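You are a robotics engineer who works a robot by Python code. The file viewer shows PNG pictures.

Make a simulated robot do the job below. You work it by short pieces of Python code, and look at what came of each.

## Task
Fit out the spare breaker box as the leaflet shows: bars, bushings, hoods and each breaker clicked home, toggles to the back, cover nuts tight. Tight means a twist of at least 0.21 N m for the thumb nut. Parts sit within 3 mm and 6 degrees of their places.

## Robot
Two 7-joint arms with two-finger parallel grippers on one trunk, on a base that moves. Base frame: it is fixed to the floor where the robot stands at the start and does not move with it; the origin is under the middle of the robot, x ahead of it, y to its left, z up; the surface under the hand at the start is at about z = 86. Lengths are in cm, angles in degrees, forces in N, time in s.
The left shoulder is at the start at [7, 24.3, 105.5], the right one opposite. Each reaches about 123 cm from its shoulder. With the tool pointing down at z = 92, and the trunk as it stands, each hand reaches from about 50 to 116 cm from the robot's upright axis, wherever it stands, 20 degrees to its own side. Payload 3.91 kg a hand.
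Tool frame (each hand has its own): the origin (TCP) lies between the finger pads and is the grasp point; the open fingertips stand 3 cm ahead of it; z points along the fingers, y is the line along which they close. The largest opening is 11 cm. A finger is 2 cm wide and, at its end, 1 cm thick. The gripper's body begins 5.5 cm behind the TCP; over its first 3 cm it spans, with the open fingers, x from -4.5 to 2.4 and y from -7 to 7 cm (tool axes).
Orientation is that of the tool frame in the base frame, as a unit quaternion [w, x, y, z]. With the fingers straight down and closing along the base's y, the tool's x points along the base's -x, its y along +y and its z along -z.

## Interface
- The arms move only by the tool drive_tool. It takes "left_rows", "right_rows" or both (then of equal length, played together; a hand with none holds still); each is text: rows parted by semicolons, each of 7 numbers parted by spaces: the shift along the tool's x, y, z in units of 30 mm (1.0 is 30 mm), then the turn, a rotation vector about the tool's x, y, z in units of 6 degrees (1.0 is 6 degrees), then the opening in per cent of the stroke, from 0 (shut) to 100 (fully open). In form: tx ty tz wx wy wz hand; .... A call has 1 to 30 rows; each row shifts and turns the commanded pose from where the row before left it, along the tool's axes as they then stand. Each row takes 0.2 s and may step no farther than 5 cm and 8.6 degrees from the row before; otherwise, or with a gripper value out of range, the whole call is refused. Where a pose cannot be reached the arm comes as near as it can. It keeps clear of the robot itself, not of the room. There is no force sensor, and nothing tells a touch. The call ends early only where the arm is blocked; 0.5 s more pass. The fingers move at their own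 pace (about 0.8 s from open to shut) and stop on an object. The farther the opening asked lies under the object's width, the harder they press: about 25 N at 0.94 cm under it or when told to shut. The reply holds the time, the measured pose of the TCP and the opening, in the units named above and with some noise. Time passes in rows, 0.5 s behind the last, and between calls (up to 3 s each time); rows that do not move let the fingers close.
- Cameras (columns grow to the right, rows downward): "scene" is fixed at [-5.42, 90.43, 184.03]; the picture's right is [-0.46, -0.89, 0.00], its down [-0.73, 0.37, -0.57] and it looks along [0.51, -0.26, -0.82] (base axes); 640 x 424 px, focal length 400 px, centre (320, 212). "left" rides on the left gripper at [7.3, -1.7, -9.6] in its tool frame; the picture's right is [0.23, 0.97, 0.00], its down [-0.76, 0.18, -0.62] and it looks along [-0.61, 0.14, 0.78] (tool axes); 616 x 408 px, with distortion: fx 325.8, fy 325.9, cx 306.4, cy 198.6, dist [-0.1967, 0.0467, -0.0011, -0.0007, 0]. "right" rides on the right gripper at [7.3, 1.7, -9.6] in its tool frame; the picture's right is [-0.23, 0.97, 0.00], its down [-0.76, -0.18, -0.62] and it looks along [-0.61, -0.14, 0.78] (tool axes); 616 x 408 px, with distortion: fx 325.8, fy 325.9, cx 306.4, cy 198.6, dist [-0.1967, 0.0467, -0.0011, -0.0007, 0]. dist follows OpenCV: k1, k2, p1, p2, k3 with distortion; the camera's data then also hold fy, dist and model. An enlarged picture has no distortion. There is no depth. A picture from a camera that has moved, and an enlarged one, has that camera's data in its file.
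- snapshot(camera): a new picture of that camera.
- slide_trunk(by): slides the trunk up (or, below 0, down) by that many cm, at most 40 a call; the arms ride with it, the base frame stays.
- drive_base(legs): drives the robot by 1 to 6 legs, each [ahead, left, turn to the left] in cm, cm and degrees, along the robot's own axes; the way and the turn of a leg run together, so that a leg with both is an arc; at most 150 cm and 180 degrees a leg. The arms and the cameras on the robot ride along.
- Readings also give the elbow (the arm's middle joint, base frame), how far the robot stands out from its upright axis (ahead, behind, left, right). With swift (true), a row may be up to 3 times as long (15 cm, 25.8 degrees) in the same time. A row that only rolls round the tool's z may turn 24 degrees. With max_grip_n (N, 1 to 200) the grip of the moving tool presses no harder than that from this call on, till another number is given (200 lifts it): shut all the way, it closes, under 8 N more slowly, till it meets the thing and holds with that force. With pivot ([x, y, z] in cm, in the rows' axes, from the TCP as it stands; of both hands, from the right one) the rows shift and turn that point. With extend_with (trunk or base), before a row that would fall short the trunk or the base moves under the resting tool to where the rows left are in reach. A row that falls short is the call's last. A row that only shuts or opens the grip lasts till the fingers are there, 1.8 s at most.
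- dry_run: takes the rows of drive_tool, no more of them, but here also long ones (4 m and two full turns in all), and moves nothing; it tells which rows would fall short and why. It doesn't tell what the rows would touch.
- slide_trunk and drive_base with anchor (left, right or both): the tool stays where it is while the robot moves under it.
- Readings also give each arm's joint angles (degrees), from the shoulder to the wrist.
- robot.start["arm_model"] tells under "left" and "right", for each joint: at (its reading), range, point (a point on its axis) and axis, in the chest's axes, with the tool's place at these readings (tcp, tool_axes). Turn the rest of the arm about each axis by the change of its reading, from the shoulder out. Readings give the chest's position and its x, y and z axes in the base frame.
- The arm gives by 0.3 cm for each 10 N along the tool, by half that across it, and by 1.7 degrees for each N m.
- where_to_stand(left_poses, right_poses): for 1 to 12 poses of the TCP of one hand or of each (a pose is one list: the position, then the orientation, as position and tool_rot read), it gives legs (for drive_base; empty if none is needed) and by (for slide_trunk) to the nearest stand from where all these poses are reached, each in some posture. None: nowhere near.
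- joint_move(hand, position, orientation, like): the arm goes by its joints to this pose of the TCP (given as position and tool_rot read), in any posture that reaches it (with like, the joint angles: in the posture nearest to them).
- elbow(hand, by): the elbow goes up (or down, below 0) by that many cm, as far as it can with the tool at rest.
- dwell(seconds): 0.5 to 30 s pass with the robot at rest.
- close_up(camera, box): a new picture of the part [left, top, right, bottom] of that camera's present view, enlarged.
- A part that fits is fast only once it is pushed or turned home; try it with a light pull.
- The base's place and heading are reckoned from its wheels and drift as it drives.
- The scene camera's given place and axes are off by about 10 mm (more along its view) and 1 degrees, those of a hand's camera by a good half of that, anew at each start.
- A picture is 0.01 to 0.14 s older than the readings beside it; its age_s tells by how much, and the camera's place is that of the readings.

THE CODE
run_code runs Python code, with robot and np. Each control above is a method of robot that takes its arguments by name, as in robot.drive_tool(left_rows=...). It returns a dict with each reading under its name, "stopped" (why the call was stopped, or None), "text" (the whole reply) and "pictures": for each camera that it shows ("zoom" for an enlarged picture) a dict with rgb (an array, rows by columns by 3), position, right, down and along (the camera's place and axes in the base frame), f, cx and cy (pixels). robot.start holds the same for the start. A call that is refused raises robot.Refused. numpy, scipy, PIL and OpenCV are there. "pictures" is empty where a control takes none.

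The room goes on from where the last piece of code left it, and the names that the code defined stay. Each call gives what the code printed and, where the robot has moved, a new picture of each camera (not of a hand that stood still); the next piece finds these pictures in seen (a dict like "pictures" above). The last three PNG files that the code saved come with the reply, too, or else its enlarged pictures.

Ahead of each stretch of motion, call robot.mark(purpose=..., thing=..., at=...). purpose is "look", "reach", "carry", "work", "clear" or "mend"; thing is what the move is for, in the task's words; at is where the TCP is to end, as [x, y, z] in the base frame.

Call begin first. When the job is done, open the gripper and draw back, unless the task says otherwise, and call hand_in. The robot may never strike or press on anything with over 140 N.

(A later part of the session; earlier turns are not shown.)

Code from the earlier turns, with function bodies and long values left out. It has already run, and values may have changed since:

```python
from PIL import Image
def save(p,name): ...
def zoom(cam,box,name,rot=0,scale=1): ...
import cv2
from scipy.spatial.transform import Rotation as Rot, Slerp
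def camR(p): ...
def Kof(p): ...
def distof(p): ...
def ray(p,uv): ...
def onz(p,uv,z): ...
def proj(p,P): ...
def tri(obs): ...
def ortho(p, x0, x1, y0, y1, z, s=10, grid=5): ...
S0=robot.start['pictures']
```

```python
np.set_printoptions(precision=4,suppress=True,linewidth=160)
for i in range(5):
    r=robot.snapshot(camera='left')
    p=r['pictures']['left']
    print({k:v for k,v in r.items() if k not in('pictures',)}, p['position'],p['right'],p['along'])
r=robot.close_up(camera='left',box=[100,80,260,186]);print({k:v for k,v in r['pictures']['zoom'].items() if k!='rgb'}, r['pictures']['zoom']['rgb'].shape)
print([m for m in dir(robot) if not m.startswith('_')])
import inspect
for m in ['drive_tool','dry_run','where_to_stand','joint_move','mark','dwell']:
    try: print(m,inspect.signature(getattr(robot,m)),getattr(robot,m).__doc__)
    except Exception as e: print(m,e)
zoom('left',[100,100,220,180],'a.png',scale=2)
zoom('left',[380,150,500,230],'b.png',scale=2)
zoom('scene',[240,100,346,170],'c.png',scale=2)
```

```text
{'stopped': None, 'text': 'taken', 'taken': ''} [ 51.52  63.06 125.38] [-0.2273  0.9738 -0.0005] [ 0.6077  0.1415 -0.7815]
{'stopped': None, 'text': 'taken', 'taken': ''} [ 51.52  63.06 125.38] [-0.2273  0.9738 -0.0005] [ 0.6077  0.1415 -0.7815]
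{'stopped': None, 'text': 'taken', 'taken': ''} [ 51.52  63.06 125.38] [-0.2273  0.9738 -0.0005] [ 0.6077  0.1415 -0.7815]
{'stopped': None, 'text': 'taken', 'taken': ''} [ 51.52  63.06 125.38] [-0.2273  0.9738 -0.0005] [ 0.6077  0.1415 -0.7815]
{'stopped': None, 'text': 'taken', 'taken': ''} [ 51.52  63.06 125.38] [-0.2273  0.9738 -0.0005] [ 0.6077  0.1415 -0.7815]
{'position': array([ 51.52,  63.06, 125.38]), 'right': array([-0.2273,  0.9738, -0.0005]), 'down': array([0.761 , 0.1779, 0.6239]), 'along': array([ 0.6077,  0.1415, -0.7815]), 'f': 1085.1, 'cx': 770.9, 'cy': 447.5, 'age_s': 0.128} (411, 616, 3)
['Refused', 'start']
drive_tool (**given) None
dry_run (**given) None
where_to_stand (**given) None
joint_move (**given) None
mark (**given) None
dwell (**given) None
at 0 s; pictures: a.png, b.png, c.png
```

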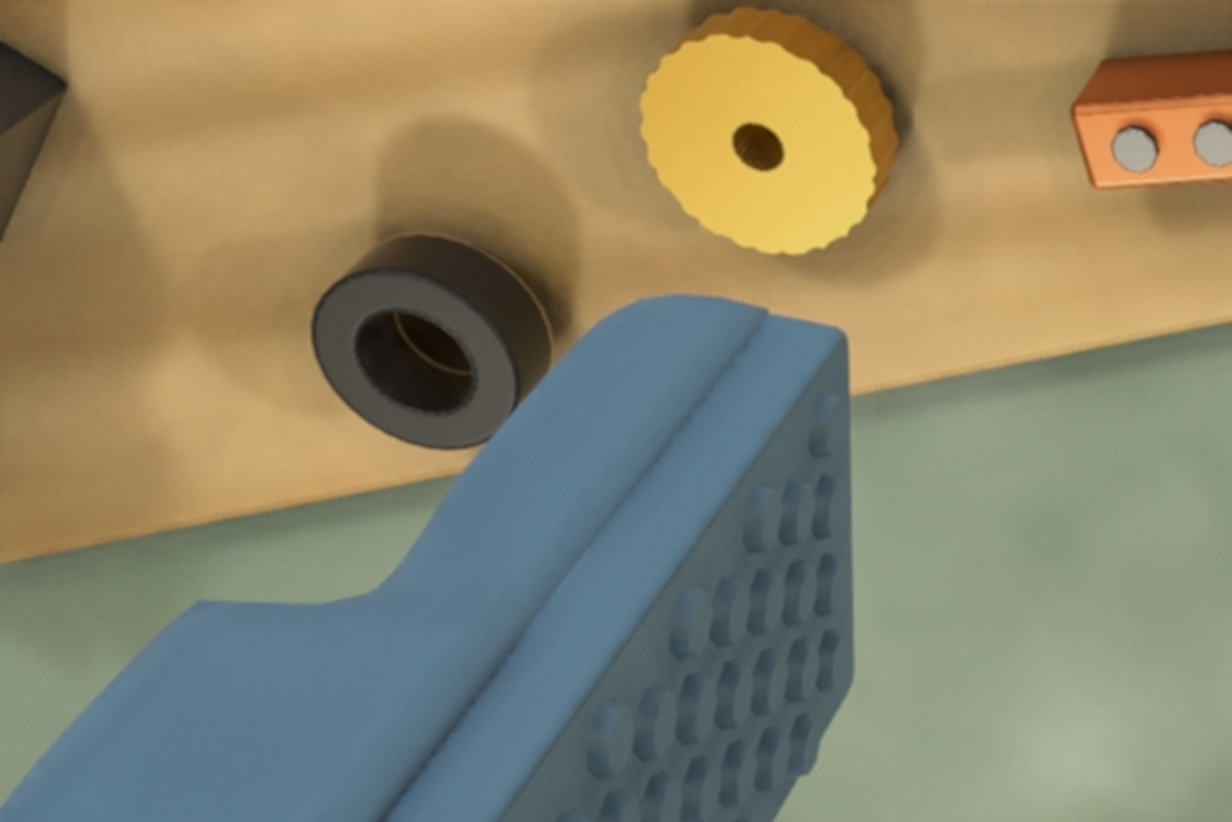

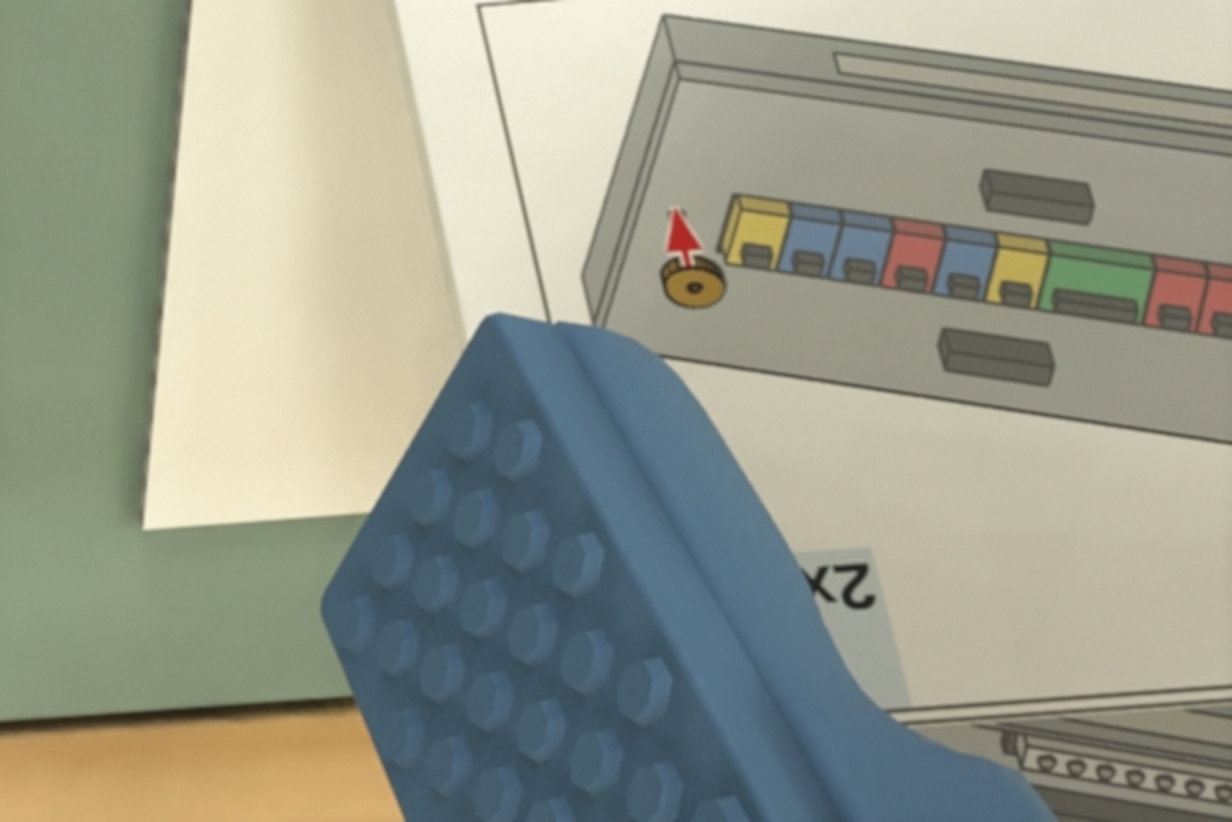

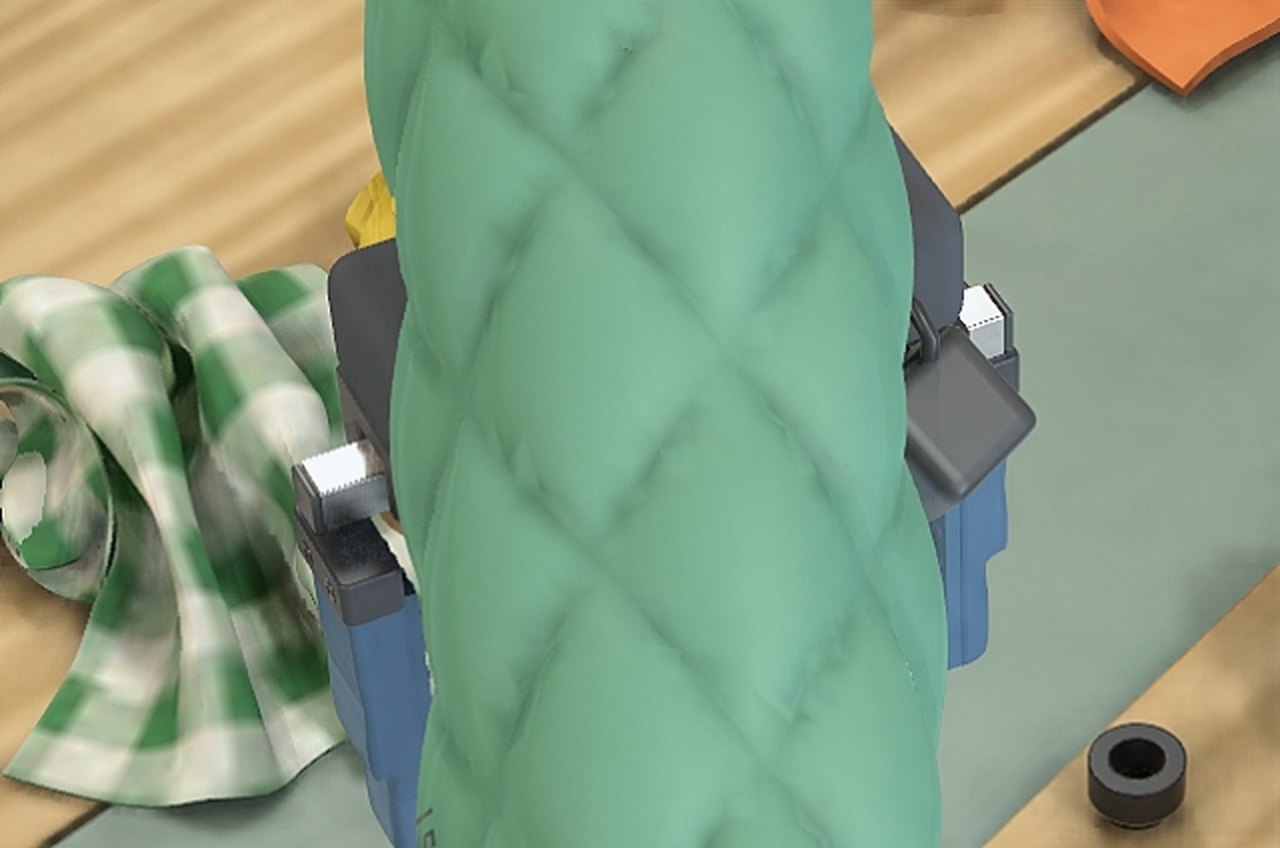

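```python
import time,pickle
def mosaic(cam,box=None,Z=4):
    W,H=(640,424) if cam=='scene' else (616,408)
    if box is None: box=[0,0,W,H]
    x0,y0,x1,y1=box
    tw,th=W/Z,H/Z
    nx=max(1,int(np.ceil((x1-x0-tw)/(tw*0.85)))+1); ny=max(1,int(np.ceil((y1-y0-th)/(th*0.85)))+1)
    xs=np.linspace(x0,max(x0,x1-tw),nx); ys=np.linspace(y0,max(y0,y1-th),ny)
    tiles=[]
    for y in ys:
        for x in xs:
            x_=min(x,W-tw);y_=min(y,H-th)
            b=[int(round(x_)),int(round(y_)),int(round(x_+tw)),int(round(y_+th))]
            tiles.append(robot.close_up(camera=cam,box=b)['pictures']['zoom'])
    f=(399.5 if cam=='scene' else 325.8)*Z
    ext=[]
    for t in tiles:
        h,w=t['rgb'].shape[:2]
        ext.append([(0-t['cx'])/t['f'],(0-t['cy'])/t['f'],(w-t['cx'])/t['f'],(h-t['cy'])/t['f']])
    ext=np.array(ext); a0,b0=ext[:,:2].min(0); a1,b1=ext[:,2:].max(0)
    Wm,Hm=int((a1-a0)*f),int((b1-b0)*f); cx,cy=-a0*f,-b0*f
    acc=np.zeros((Hm,Wm,3),np.float32);wt=np.zeros((Hm,Wm),np.float32)
    for t in tiles:
        h,w=t['rgb'].shape[:2]; s=f/t['f']
        # continuous coords: pixel i has centre i+0.5
        M=np.array([[s,0,(0.5-t['cx'])*s+cx-0.5],[0,s,(0.5-t['cy'])*s+cy-0.5]])
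        wx=np.minimum(np.arange(w),np.arange(w)[::-1]).clip(0,30)+0.01; wy=np.minimum(np.arange(h),np.arange(h)[::-1]).clip(0,30)+0.01
        ww=cv2.warpAffine(np.outer(wy,wx).astype(np.float32),M,(Wm,Hm))
        acc+=cv2.warpAffine(t['rgb'].astype(np.float32),M,(Wm,Hm),flags=cv2.INTER_CUBIC,borderMode=cv2.BORDER_REPLICATE)*ww[...,None]; wt+=ww
    im=(acc/np.maximum(wt,1e-6)[...,None]).clip(0,255).astype(np.uint8)
    t=tiles[0]
    return dict(rgb=im,position=t['position'],right=t['right'],down=t['down'],along=t['along'],f=f,cx=cx-0.5,cy=cy-0.5,cam=cam)
t0=time.time()
V={}
V['s0']=mosaic('scene',[140,90,520,424],Z=5);print(time.time()-t0,V['s0']['rgb'].shape)
V['l0']=mosaic('left',[0,0,616,300],Z=4);print(time.time()-t0,V['l0']['rgb'].shape)
V['r0']=mosaic('right',[100,0,616,300],Z=4);print(time.time()-t0,V['r0']['rgb'].shape)
Image.fromarray(V['s0']['rgb']).save('a.png');Image.fromarray(V['l0']['rgb']).save('b.png');Image.fromarray(V['r0']['rgb']).save('c.png')
```

```text
15.727882385253906 (1670, 1901, 3)
33.5636842250824 (1552, 3098, 3)
47.403714656829834 (1552, 2566, 3)
at 0 s; pictures: a.png
```

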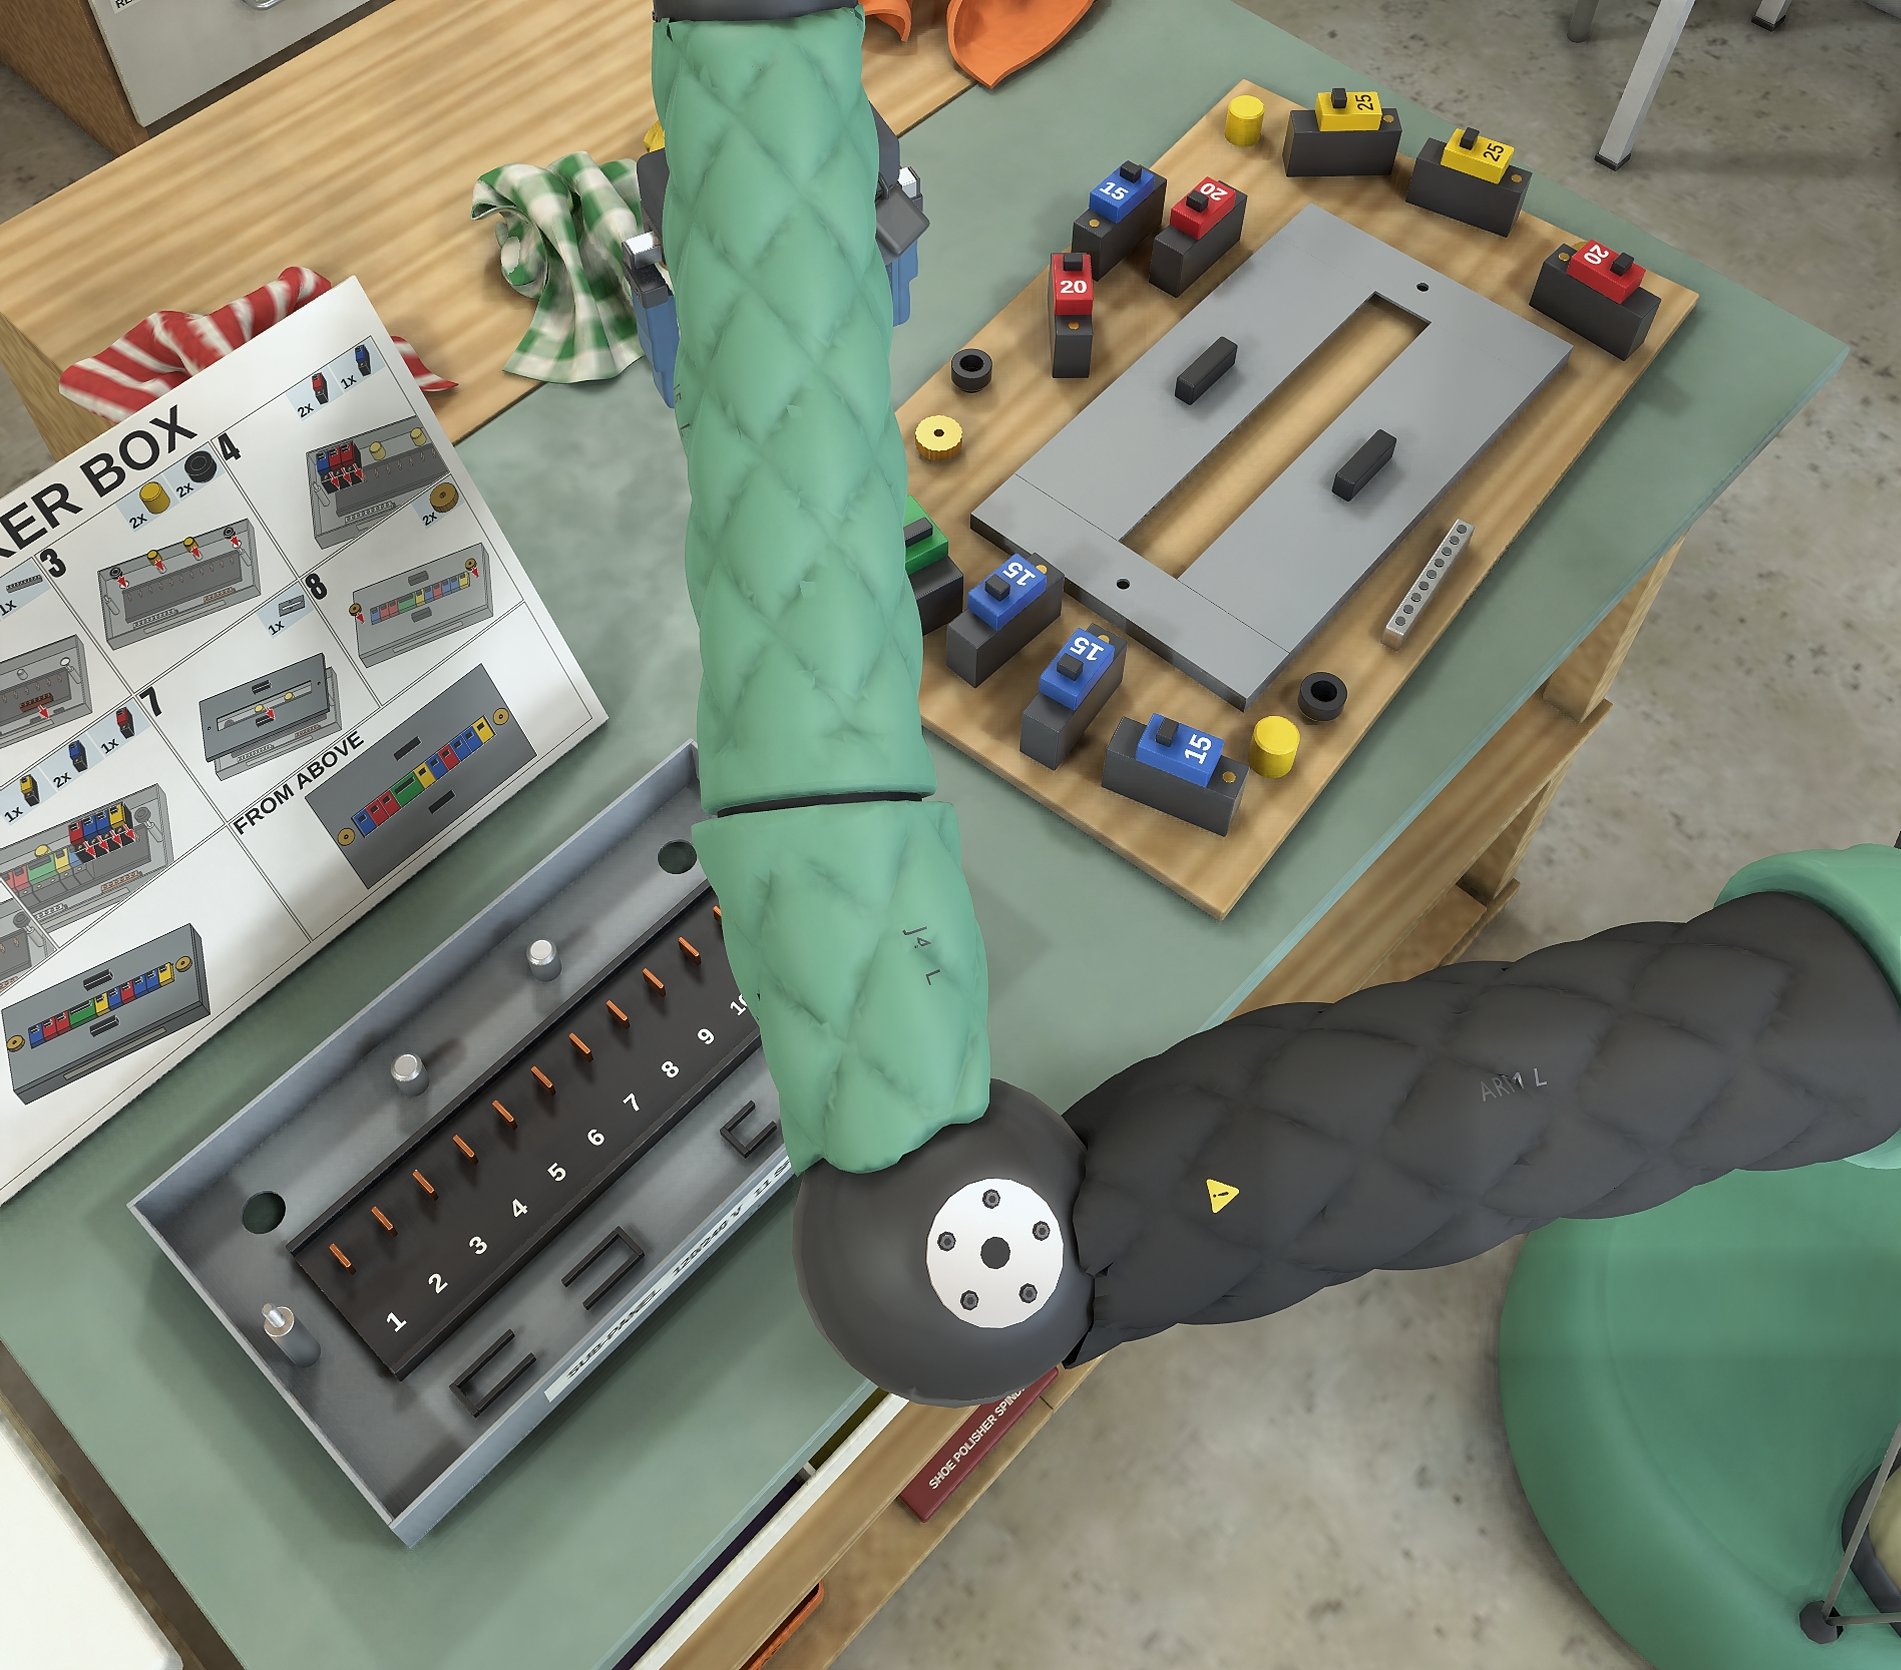

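```python
def crop(p,box,scale=1.0,gamma=1.0):
    x0,y0,x1,y1=box
    M=np.array([[scale,0,-x0*scale],[0,scale,-y0*scale]],float)
    src=p['rgb']
    if scale<0.8: src=cv2.GaussianBlur(src,(0,0),0.35/scale)
    im=cv2.warpAffine(src,M,(int((x1-x0)*scale),int((y1-y0)*scale)),flags=cv2.INTER_CUBIC)
    if gamma!=1: im=(255*(im/255.)**gamma).astype(np.uint8)
    q=dict(p); q.update(rgb=im,f=p['f']*scale,cx=(p['cx']-x0)*scale,cy=(p['cy']-y0)*scale)
    if 'fy' in p: q['fy']=p['fy']*scale
    return q
def show(p,name): Image.fromarray(p['rgb'] if isinstance(p,dict) else p).save(name)
show(crop(V['l0'],[300,100,1900,1100]),'a.png')
show(crop(V['l0'],[1500,100,3098,1100]),'b.png')
show(crop(V['r0'],[300,100,1900,1100]),'c.png')
```

```text
at 0 s; pictures: a.png, b.png, c.png
```

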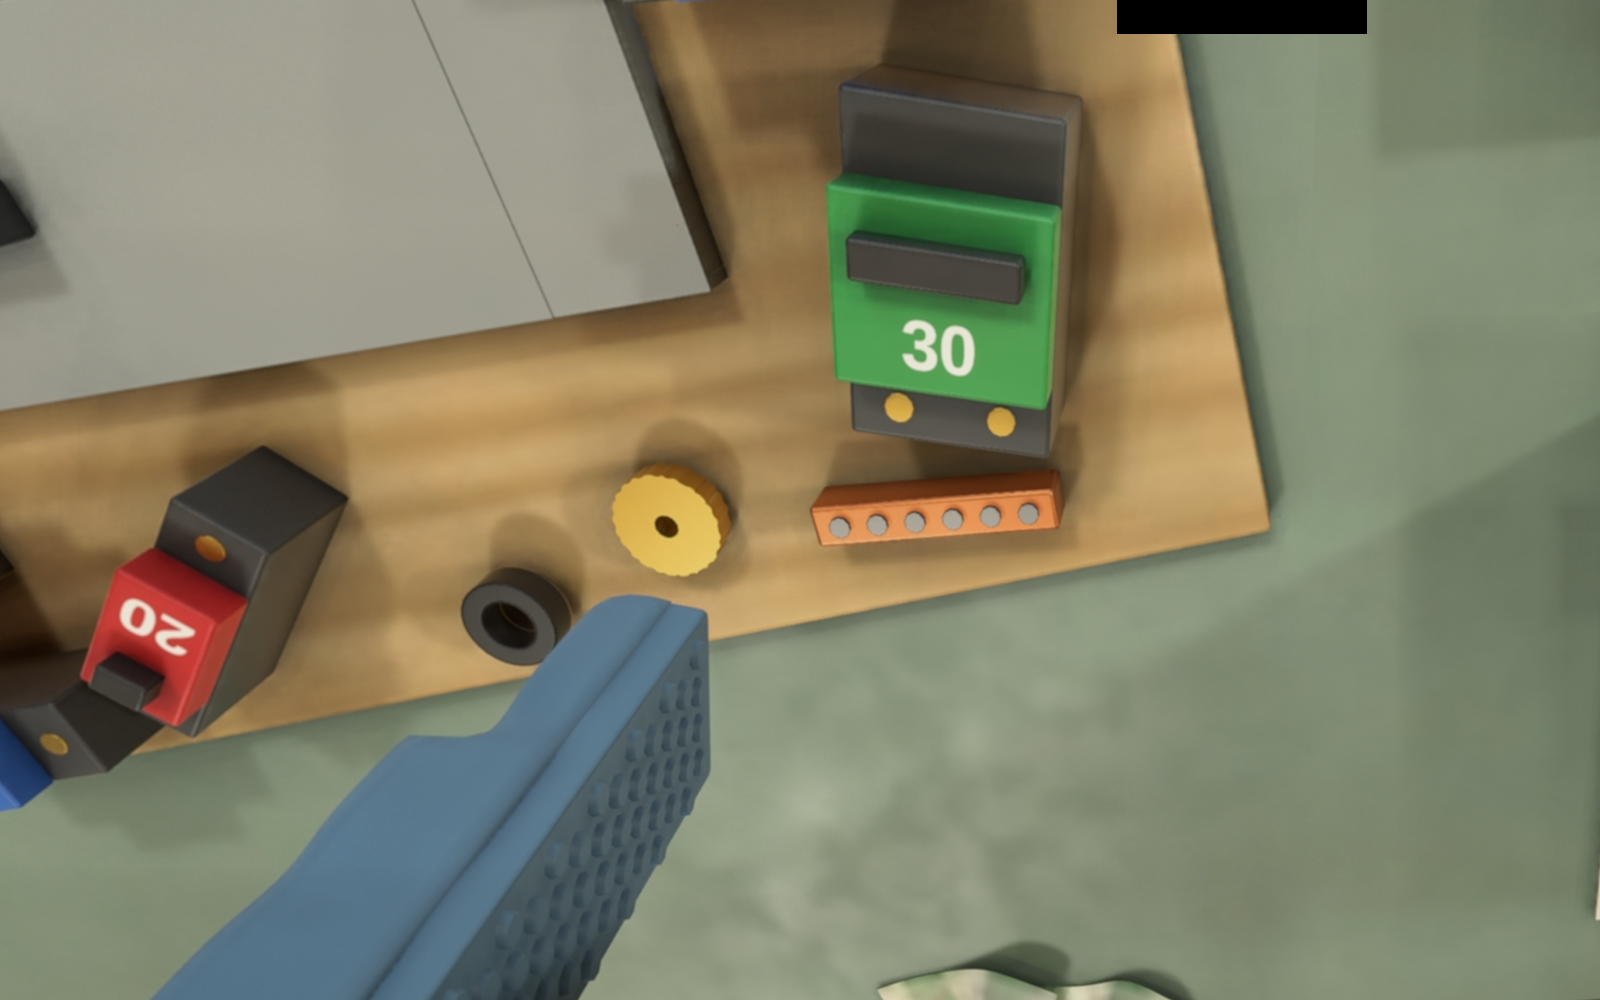

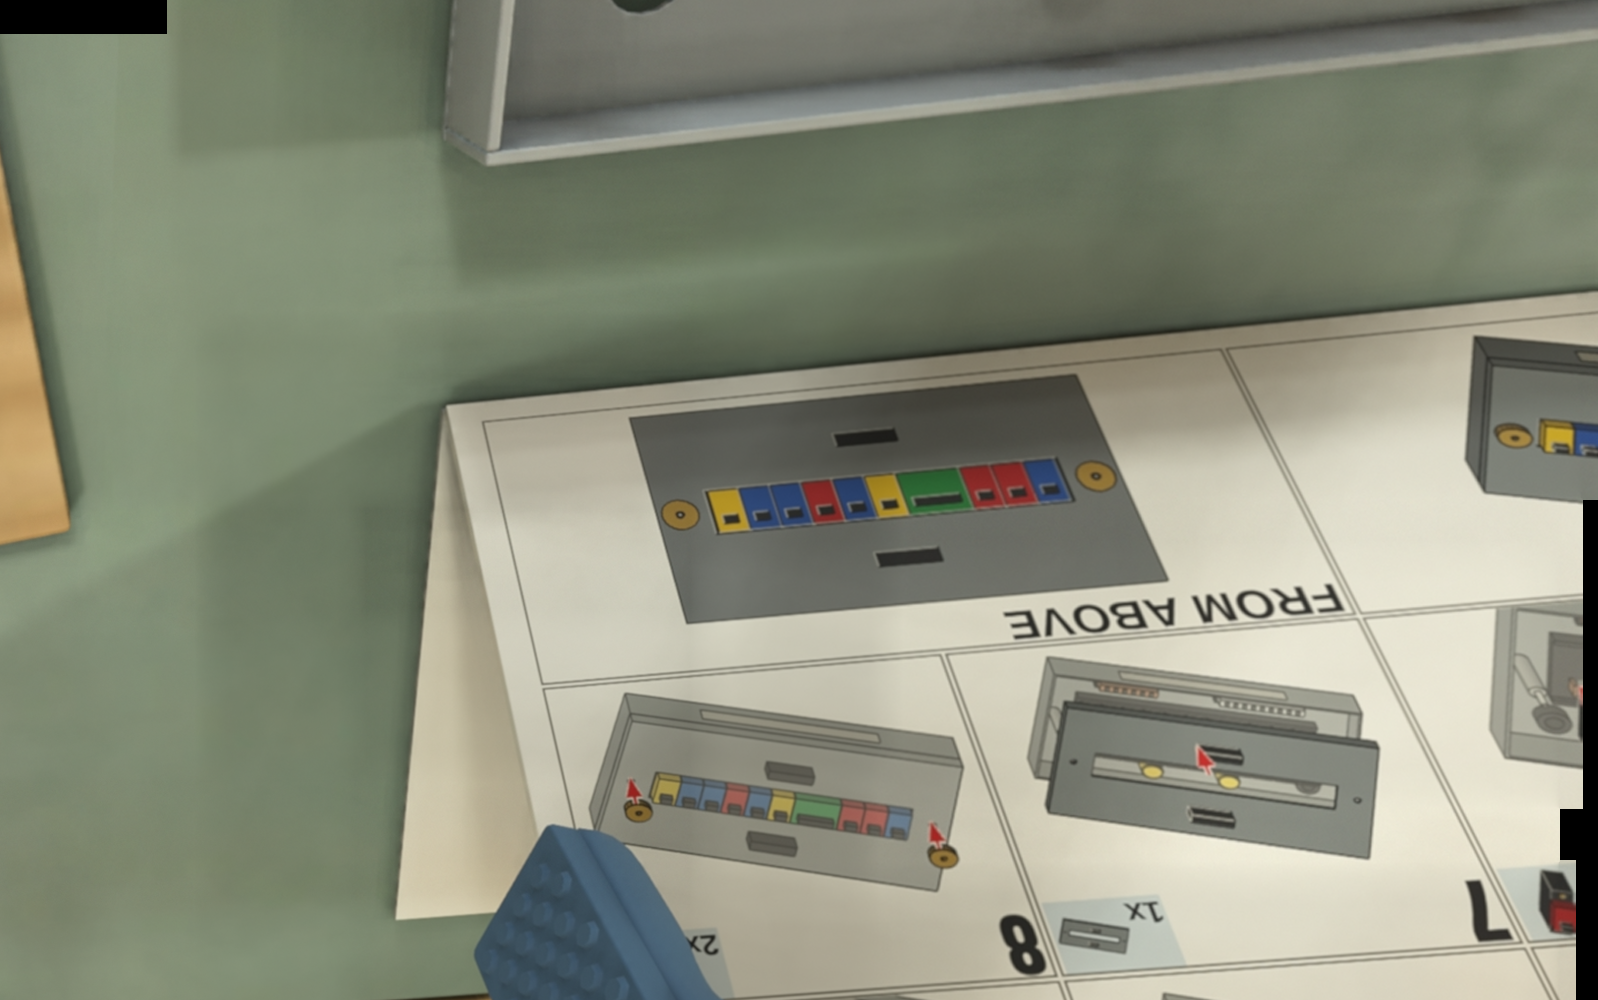

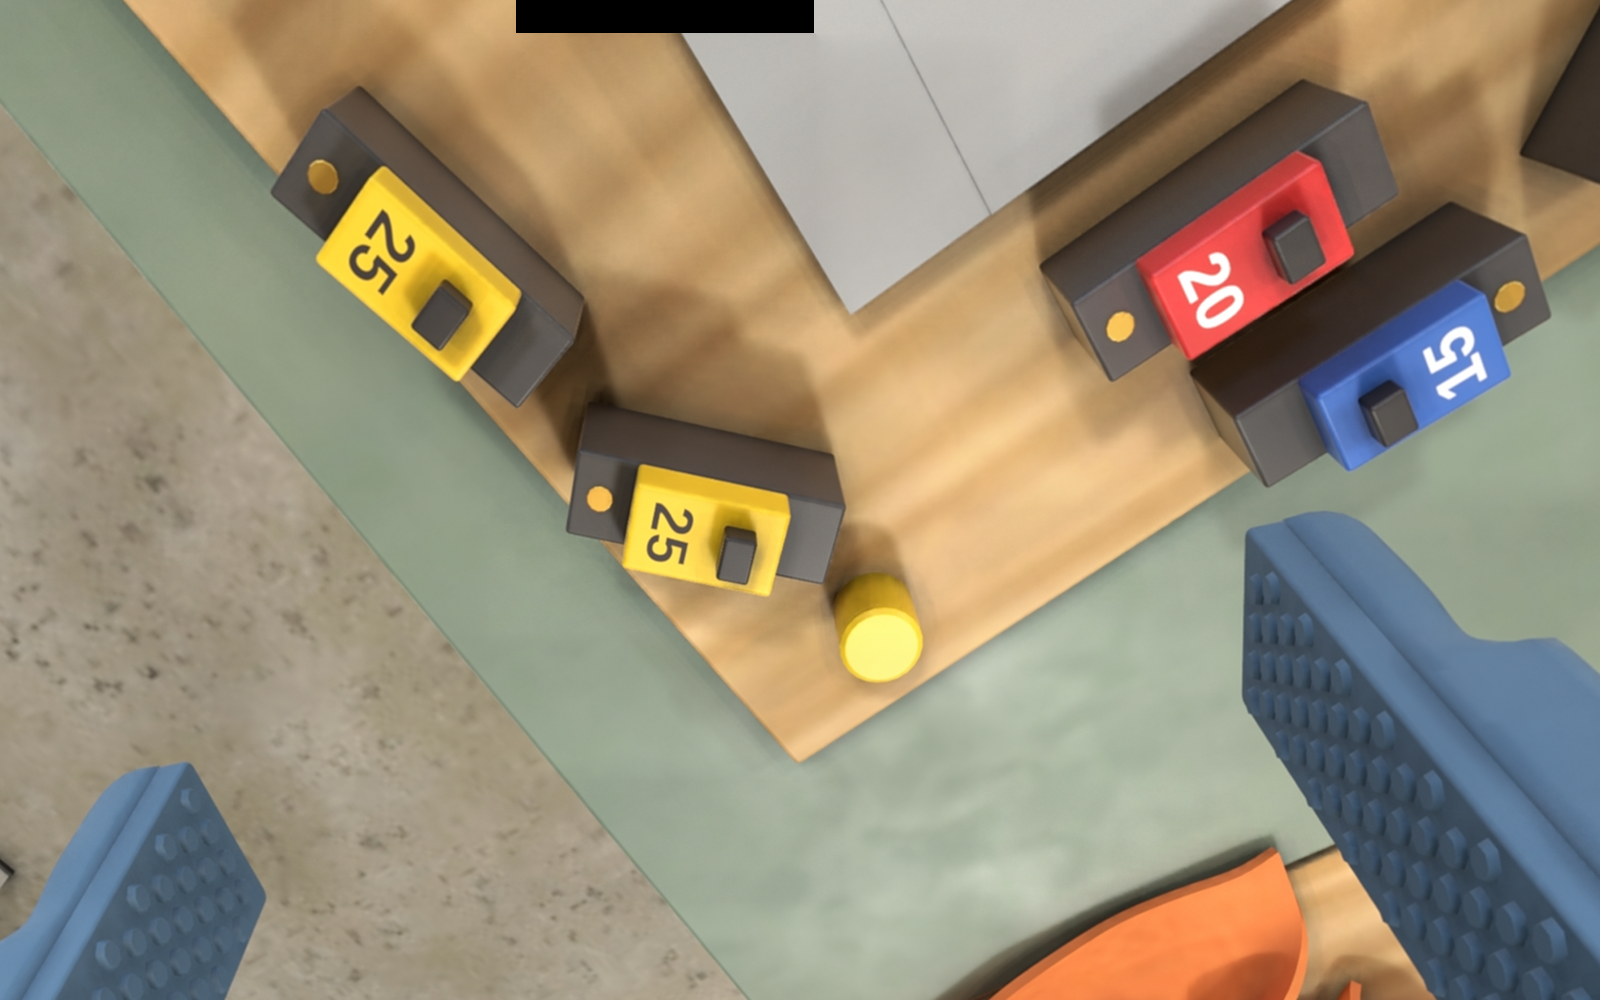

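```python
from scipy.optimize import least_squares
np.set_printoptions(precision=2,suppress=True,linewidth=160)
def q2R(q): return Rot.from_quat([q[1],q[2],q[3],q[0]]).as_matrix()
def R2q(R):
    x,y,z,w=Rot.from_matrix(R).as_quat(); return [float(w),float(x),float(y),float(z)]
st=robot.start
for h,k in(('left','l0'),('right','r0')):
    R=q2R(st[h+'_tool_rot']);p=V[k]
    print(h,R.T@(p['position']-np.array(st[h+'_position'])));print((R.T@camR(p)).round(4).tolist())
OB={} # name -> {view: uv}
def add(view,off,d,scale=1.0):
    for n,uv in d.items(): OB.setdefault(n,{})[view]=np.array(uv,float)/scale+np.array(off,float)
add('s0',(0,0),dict(nutA=(938.5,432.5),bushA=(971,364),r1s=(1073.5,325),b4s=(1094,223),covBL=(971,514),covBR=(1311,204),trayBR=(1244,79),hoodB=(1245,106.5),y1s=(1388.5,118),y2s=(1517,178.5),
  leafC=(607.5,719),lfN1=(501,716),lfN2=(346,837),lfC1=(482,663.5),lfC2=(537,756),lfC3=(368,889),lfC4=(305,798),boxBR=(692,739),
  trayFL=(1222,913),trayFR=(1698,294),covFL=(1247,698),covFR=(1572,346),covH1=(1123,583.5),covH2=(1422.5,287),b1s=(1041,569),b2s=(1104,640),b3s=(1229,776),r3s=(1564,257),boxBL=(128,1204),boxFL=(391,1527)))
add('l0',(300,100),dict(nutA=(666,526),bushA=(509,624),r1s=(210,548),b4s=(54,744),covBL=(710,291),trayBL=(1270,529),g1s=(899,408),g2s=(1001,422)))
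add('l0',(1500,100),dict(leafC=(446,406),lfN1=(680,514),lfN2=(1096,476),lfC1=(687,623),lfC2=(629,418),lfC3=(1077,374),lfC4=(1168,580),boxBR=(487,165)))
add('r0',(300,100),dict(b4s=(1509,296),covBR=(852,314),trayBR=(799,762),hoodB=(881,649),y1s=(599,498),y2s=(322,176),r2s=(1120,326)))
for n,o in OB.items():
    if len(o)>1: print(n,*tri([(V[v],uv) for v,uv in o.items()]))
# finger corners in tool frame with nominal camera
def intool(h,k):
    R=q2R(st[h+'_tool_rot']);p=dict(V[k]); Rc=R.T@camR(p)
    p.update(position=R.T@(p['position']-np.array(st[h+'_position'])),right=Rc[:,0],down=Rc[:,1],along=Rc[:,2]);return p
print(onz(intool('left','l0'),[(1008,712),(1010,872),(2052,926),(1975,1055)],3.0))
print(onz(intool('right','r0'),[(489,863),(566,996),(1547,631),(1543,795)],3.0))
```

```text
left [ 7.22 -1.67 -9.54]
[[0.2273, -0.761, -0.6077], [0.9738, 0.1779, 0.1415], [0.0005, -0.6239, 0.7815]]
right [ 7.21  1.92 -9.4 ]
[[-0.2261, -0.7617, -0.6073], [0.9741, -0.1766, -0.1411], [0.0002, -0.6234, 0.7819]]
nutA [82.01 42.24 65.09] [0.16 0.16]
bushA [91.32 33.41 60.6 ] [1.29 1.29]
r1s [75.32 35.17 83.02] [2.08 2.08]
b4s [77.99 33.97 90.68] [2.71 2.11 0.68]
covBL [67.82 47.3  74.15] [0.17 0.17]
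covBR [75.9  17.23 84.19] [1.28 1.28]
trayBR [91.48 12.73 82.9 ] [1.79 1.79]
hoodB [86.13 16.48 85.56] [1.61 1.61]
y1s [79.34  8.37 85.68] [1.11 1.11]
y2s [69.38  3.57 85.4 ] [0.41 0.41]
leafC [60.62 78.15 81.8 ] [1.69 1.69]
lfN1 [60.34 84.08 87.46] [1.85 1.85]
lfN2 [56.39 94.37 88.33] [1.9 1.9]
lfC1 [62.06 83.94 90.87] [1.97 1.97]
lfC2 [59.03 83.02 83.84] [1.8 1.8]
lfC3 [54.56 94.49 85.14] [1.84 1.84]
lfC4 [57.72 95.39 91.61] [1.96 1.96]
boxBR [53.88 74.98 86.33] [1.42 1.42]
[[ 0.01 -5.64  3.  ]
 [-2.02 -5.66  3.  ]
 [-0.01  6.26  3.  ]
 [-2.07  6.24  3.  ]]
[[ 0.84 -5.47  3.  ]
 [-1.11 -5.44  3.  ]
 [ 0.96  6.01  3.  ]
 [-0.93  6.02  3.  ]]
at 0 s; pictures: none, as the robot has not moved
```

```python
# nominal mounts (tool frame)
RcN={'left':np.array([[0.2273,-0.761,-0.6077],[0.9738,0.1779,0.1415],[0.0005,-0.6239,0.7815]]),
     'right':np.array([[-0.2273,-0.761,-0.6077],[0.9738,-0.1779,-0.1415],[0.0,-0.6239,0.7815]])}
def ortn(R):
    U,_,Vt=np.linalg.svd(R); return U@Vt
for h in RcN: RcN[h]=ortn(RcN[h])
tcN={'left':np.array([7.3,-1.7,-9.6]),'right':np.array([7.3,1.7,-9.6])}
CAL={'scene':np.zeros(6),'left':np.zeros(6),'right':np.zeros(6)}  # offsets in camera frame: t(cm), rotvec(deg)
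def rv(v): return Rot.from_rotvec(np.radians(v)).as_matrix()
def corr(p,cal=None,dv=None):
    c=(cal or CAL)[p['cam']]; R=camR(p)
    pos=np.array(p['position'],float)+R@c[:3]; R2=R@rv(c[3:])
    if dv is not None: pos=pos+dv[:3]; R2=rv(dv[3:])@R2
    q=dict(p); q.update(position=pos,right=R2[:,0],down=R2[:,1],along=R2[:,2]); return q
def toolcam(p,cal=None):
    h=p['cam'];q=dict(p);q.update(position=tcN[h],right=RcN[h][:,0],down=RcN[h][:,1],along=RcN[h][:,2]);return corr(q,cal)
FING=[('l0',11.0,[(1,-1,(1008,712)),(-1,-1,(1010,872)),(1,1,(2052,926)),(-1,1,(1975,1055))]),
      ('r0',11.0,[(1,-1,(489,863)),(-1,-1,(566,996)),(1,1,(1547,631)),(-1,1,(1543,795))])]
LEV=[['r1s','b4s','y1s','y2s','b1s','b2s','b3s','r3s','g1s','g2s','r2s'],['covBL','covBR','covFL','covFR','covH1','covH2'],['trayBL','trayBR','trayFL','trayFR'],['boxBR','boxBL','boxFL']]
RECT=[['covBL','covBR','covFR','covFL'],['trayBL','trayBR','trayFR','trayFL']]
def BA0(sig=1.5):
    names=list(OB); ix={n:i for i,n in enumerate(names)}
    X0=np.array([onz(V[list(OB[n])[0]],list(OB[n].values())[0],87) for n in names])
    def unpack(x):
        cal={'scene':x[0:6],'left':x[6:12],'right':x[12:18]}; return cal,x[18:21],x[21:].reshape(-1,3)
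    def res(x):
        cal,fp,X=unpack(x); r=[]
        C={v:corr(V[v],cal) for v in V}
        for n in names:
            for v,uv in OB[n].items(): r+=list((proj(C[v],X[ix[n]])[0]-uv)/sig)
        for v,op,L in FING:
            c=toolcam(V[v],cal)
            for sx,sy,uv in L: r+=list((proj(c,[sx*fp[0],sy*(op/2+fp[1]),fp[2]])[0]-uv)/3)
        r+=[(fp[0]-0.97)/0.04,(fp[1]-0.08)/0.08,(fp[2]-3)/0.1]
        for g in LEV:
            z=X[[ix[n] for n in g],2]; r+=list((z-z.mean())/0.01)
        for g in RECT:
            a,b,c,d=X[[ix[n] for n in g]]; r+=list((a+c-b-d)[:2]/0.02)+[(np.linalg.norm(a-c)-np.linalg.norm(b-d))/0.02]
        r+=list(cal['scene']/[1,1,2,1,1,1])+list(cal['left']/[.6,.6,1,.6,.6,.6])+list(cal['right']/[.6,.6,1,.6,.6,.6])
        return np.array(r)
    s=least_squares(res,np.r_[np.zeros(18),1,0.1,3,X0.ravel()],loss='soft_l1',f_scale=2)
    cal,fp,X=unpack(s.x); cov=np.linalg.inv(s.jac.T@s.jac)
    print(s.cost,len(s.fun),cal,fp,np.sqrt(np.diag(cov))[:21])
    return cal,dict(zip(names,X))
cal,PT=BA0()
for n,x in PT.items(): print(n,x,[ (proj(corr(V[v],cal),x)[0]-uv).round(1) for v,uv in OB[n].items()])
```

```text
5.50865042606945 173 {'scene': array([-0.3 , -1.21, -0.26,  1.03, -0.25,  0.16]), 'left': array([-0.13, -0.75,  0.31,  0.44,  0.31, -0.03]), 'right': array([-0.09, -0.13,  0.47,  0.02,  0.03,  0.57])} [0.95 0.11 2.99] [0.55 0.37 0.69 0.19 0.27 0.14 0.09 0.11 0.21 0.35 0.29 0.14 0.13 0.12 0.2  0.4  0.44 0.16 0.02 0.07 0.1 ]
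nutA [68.83 50.64 89.04] [array([ 0.2, -0.1]), array([0.1, 0. ])]
bushA [72.83 46.17 89.35] [array([ 0.2, -0.2]), array([ 0.1, -0. ])]
r1s [71.04 39.66 91.46] [array([0.6, 0.3]), array([0.1, 0.2])]
b4s [78.64 33.75 91.46] [array([-0.1,  0. ]), array([-0.2, -0.3]), array([0.2, 0.3])]
covBL [62.3  51.81 88.7 ] [array([0.2, 0. ]), array([-0.1,  0. ])]
covBR [75.89 17.74 88.7 ] [array([-1.3, -0.6]), array([-0.3, -0.3])]
trayBR [90.58 13.51 87.29] [array([-0.6, -0. ]), array([-0.3, -0.4])]
hoodB [85.59 16.95 89.7 ] [array([0.3, 0.3]), array([0.1, 0.1])]
y1s [78.22 10.04 91.46] [array([0.6, 0.7]), array([0.2, 0.2])]
y2s [69.11  5.87 91.46] [array([0.2, 0.1]), array([0.1, 0. ])]
leafC [59.93 77.15 86.65] [array([0.4, 0.3]), array([0.1, 0.2])]
lfN1 [60.18 82.94 90.72] [array([0.4, 0.4]), array([0.1, 0.3])]
lfN2 [56.71 93.11 90.72] [array([0.1, 0.1]), array([0. , 0.1])]
lfC1 [61.98 82.91 93.65] [array([-0.3, -0.3]), array([-0. , -0.2])]
lfC2 [58.8  81.86 87.72] [array([-0.5, -0.3]), array([-0.1, -0.2])]
lfC3 [54.89 93.12 87.85] [array([0.2, 0.2]), array([0. , 0.1])]
lfC4 [58.11 94.23 93.62] [array([-0.1, -0.1]), array([-0. , -0.1])]
boxBR [53.72 74.12 91.09] [array([-0.9, -0.4]), array([-0.2, -0.3])]
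trayFL [32.6  52.26 87.29] [array([ 0.1, -0.2])]
trayFR [57.5  -1.75 87.29] [array([ 0.1, -0.3])]
covFL [43.06 44.14 88.7 ] [array([-0.3,  0.2])]
covFR [56.66 10.07 88.7 ] [array([ 0.2, -0.1])]
covH1 [53.42 46.24 88.7 ] [array([ 0., -0.])]
covH2 [65.6  15.58 88.7 ] [array([ 0., -0.])]
b1s [54.87 51.23 91.46] [array([ 0., -0.])]
b2s [48.79 50.54 91.46] [array([ 0., -0.])]
b3s [37.86 49.09 91.46] [array([ 0., -0.])]
r3s [61.57  7.8  91.46] [array([-0., -0.])]
boxBL [ 41.93 108.59  91.09] [array([-0., -0.])]
boxFL [ 22.46 101.98  91.09] [array([ 0., -0.])]
trayBL [65.68 67.51 87.29] [array([0.1, 0.1])]
g1s [63.15 57.21 91.46] [array([ 0., -0.])]
g2s [62.9  59.73 91.46] [array([ 0., -0.])]
r2s [77.04 24.19 91.46] [array([ 0., -0.])]
at 0 s; pictures: none, as the robot has not moved
```

```python
CAL=cal
def C(v): return corr(V[v],dv=V[v].get('dv'))
BOXa=np.radians(18.82); BOXc=(PT['boxBR']+PT['boxFL'])[:2]/2
def Bm(a=None):
    a=BOXa if a is None else a
    return np.array([[np.sin(a),np.cos(a),0],[-np.cos(a),np.sin(a),0],[0,0,1]])
def b2w(P): return np.array(P,float)@Bm().T+np.r_[BOXc,0]
def w2b(P): return (np.array(P,float)-np.r_[BOXc,0])@Bm()
print(BOXc,w2b([PT[k] for k in('boxBR','boxBL','boxFL')]))
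def orthob(p,u0,u1,v0,v1,z,s=40,grid=1,gamma=1,f=None):
    f=f or b2w
    H=int((v1-v0)*s);W=int((u1-u0)*s)
    vv,uu=np.mgrid[0:H,0:W]
    P=f(np.c_[(u0+uu/s).ravel(),(v1-vv/s).ravel(),np.full(H*W,z)])
    uv=proj(p,P).astype(np.float32)
    im=np.ascontiguousarray(cv2.remap(p['rgb'],uv[:,0].reshape(H,W),uv[:,1].reshape(H,W),cv2.INTER_CUBIC))
    if gamma!=1: im=(255*(im/255.)**gamma).astype(np.uint8)
    if grid:
        for v in np.arange(np.ceil(v0/grid)*grid,v1,grid):
            y=int(round((v1-v)*s)); cv2.putText(im,'%g'%round(v,2),(2,y+4),0,0.4,(255,0,0),1)
            for u in np.arange(np.ceil(u0/grid)*grid,u1,grid): cv2.drawMarker(im,(int(round((u-u0)*s)),y),(255,0,255),cv2.MARKER_CROSS,3,1)
        for u in np.arange(np.ceil(u0/grid)*grid,u1,grid): cv2.putText(im,'%g'%round(u,2),(int((u-u0)*s)-8,12),0,0.4,(255,0,0),1)
    return im
show(crop(V['s0'],[100,1050,700,1560],2.5,0.7),'a.png')
show(orthob(C('s0'),-20,20,-12,12,87.0,s=40,gamma=0.7),'b.png')
show(crop(V['s0'],[1200,480,1520,800],4,0.9),'c.png')
```

```text
[38.09 88.05] [[ 18.23  10.3   91.09]
 [-18.2   10.26  91.09]
 [-18.23 -10.3   91.09]]
at 0 s; pictures: a.png, b.png, c.png
```

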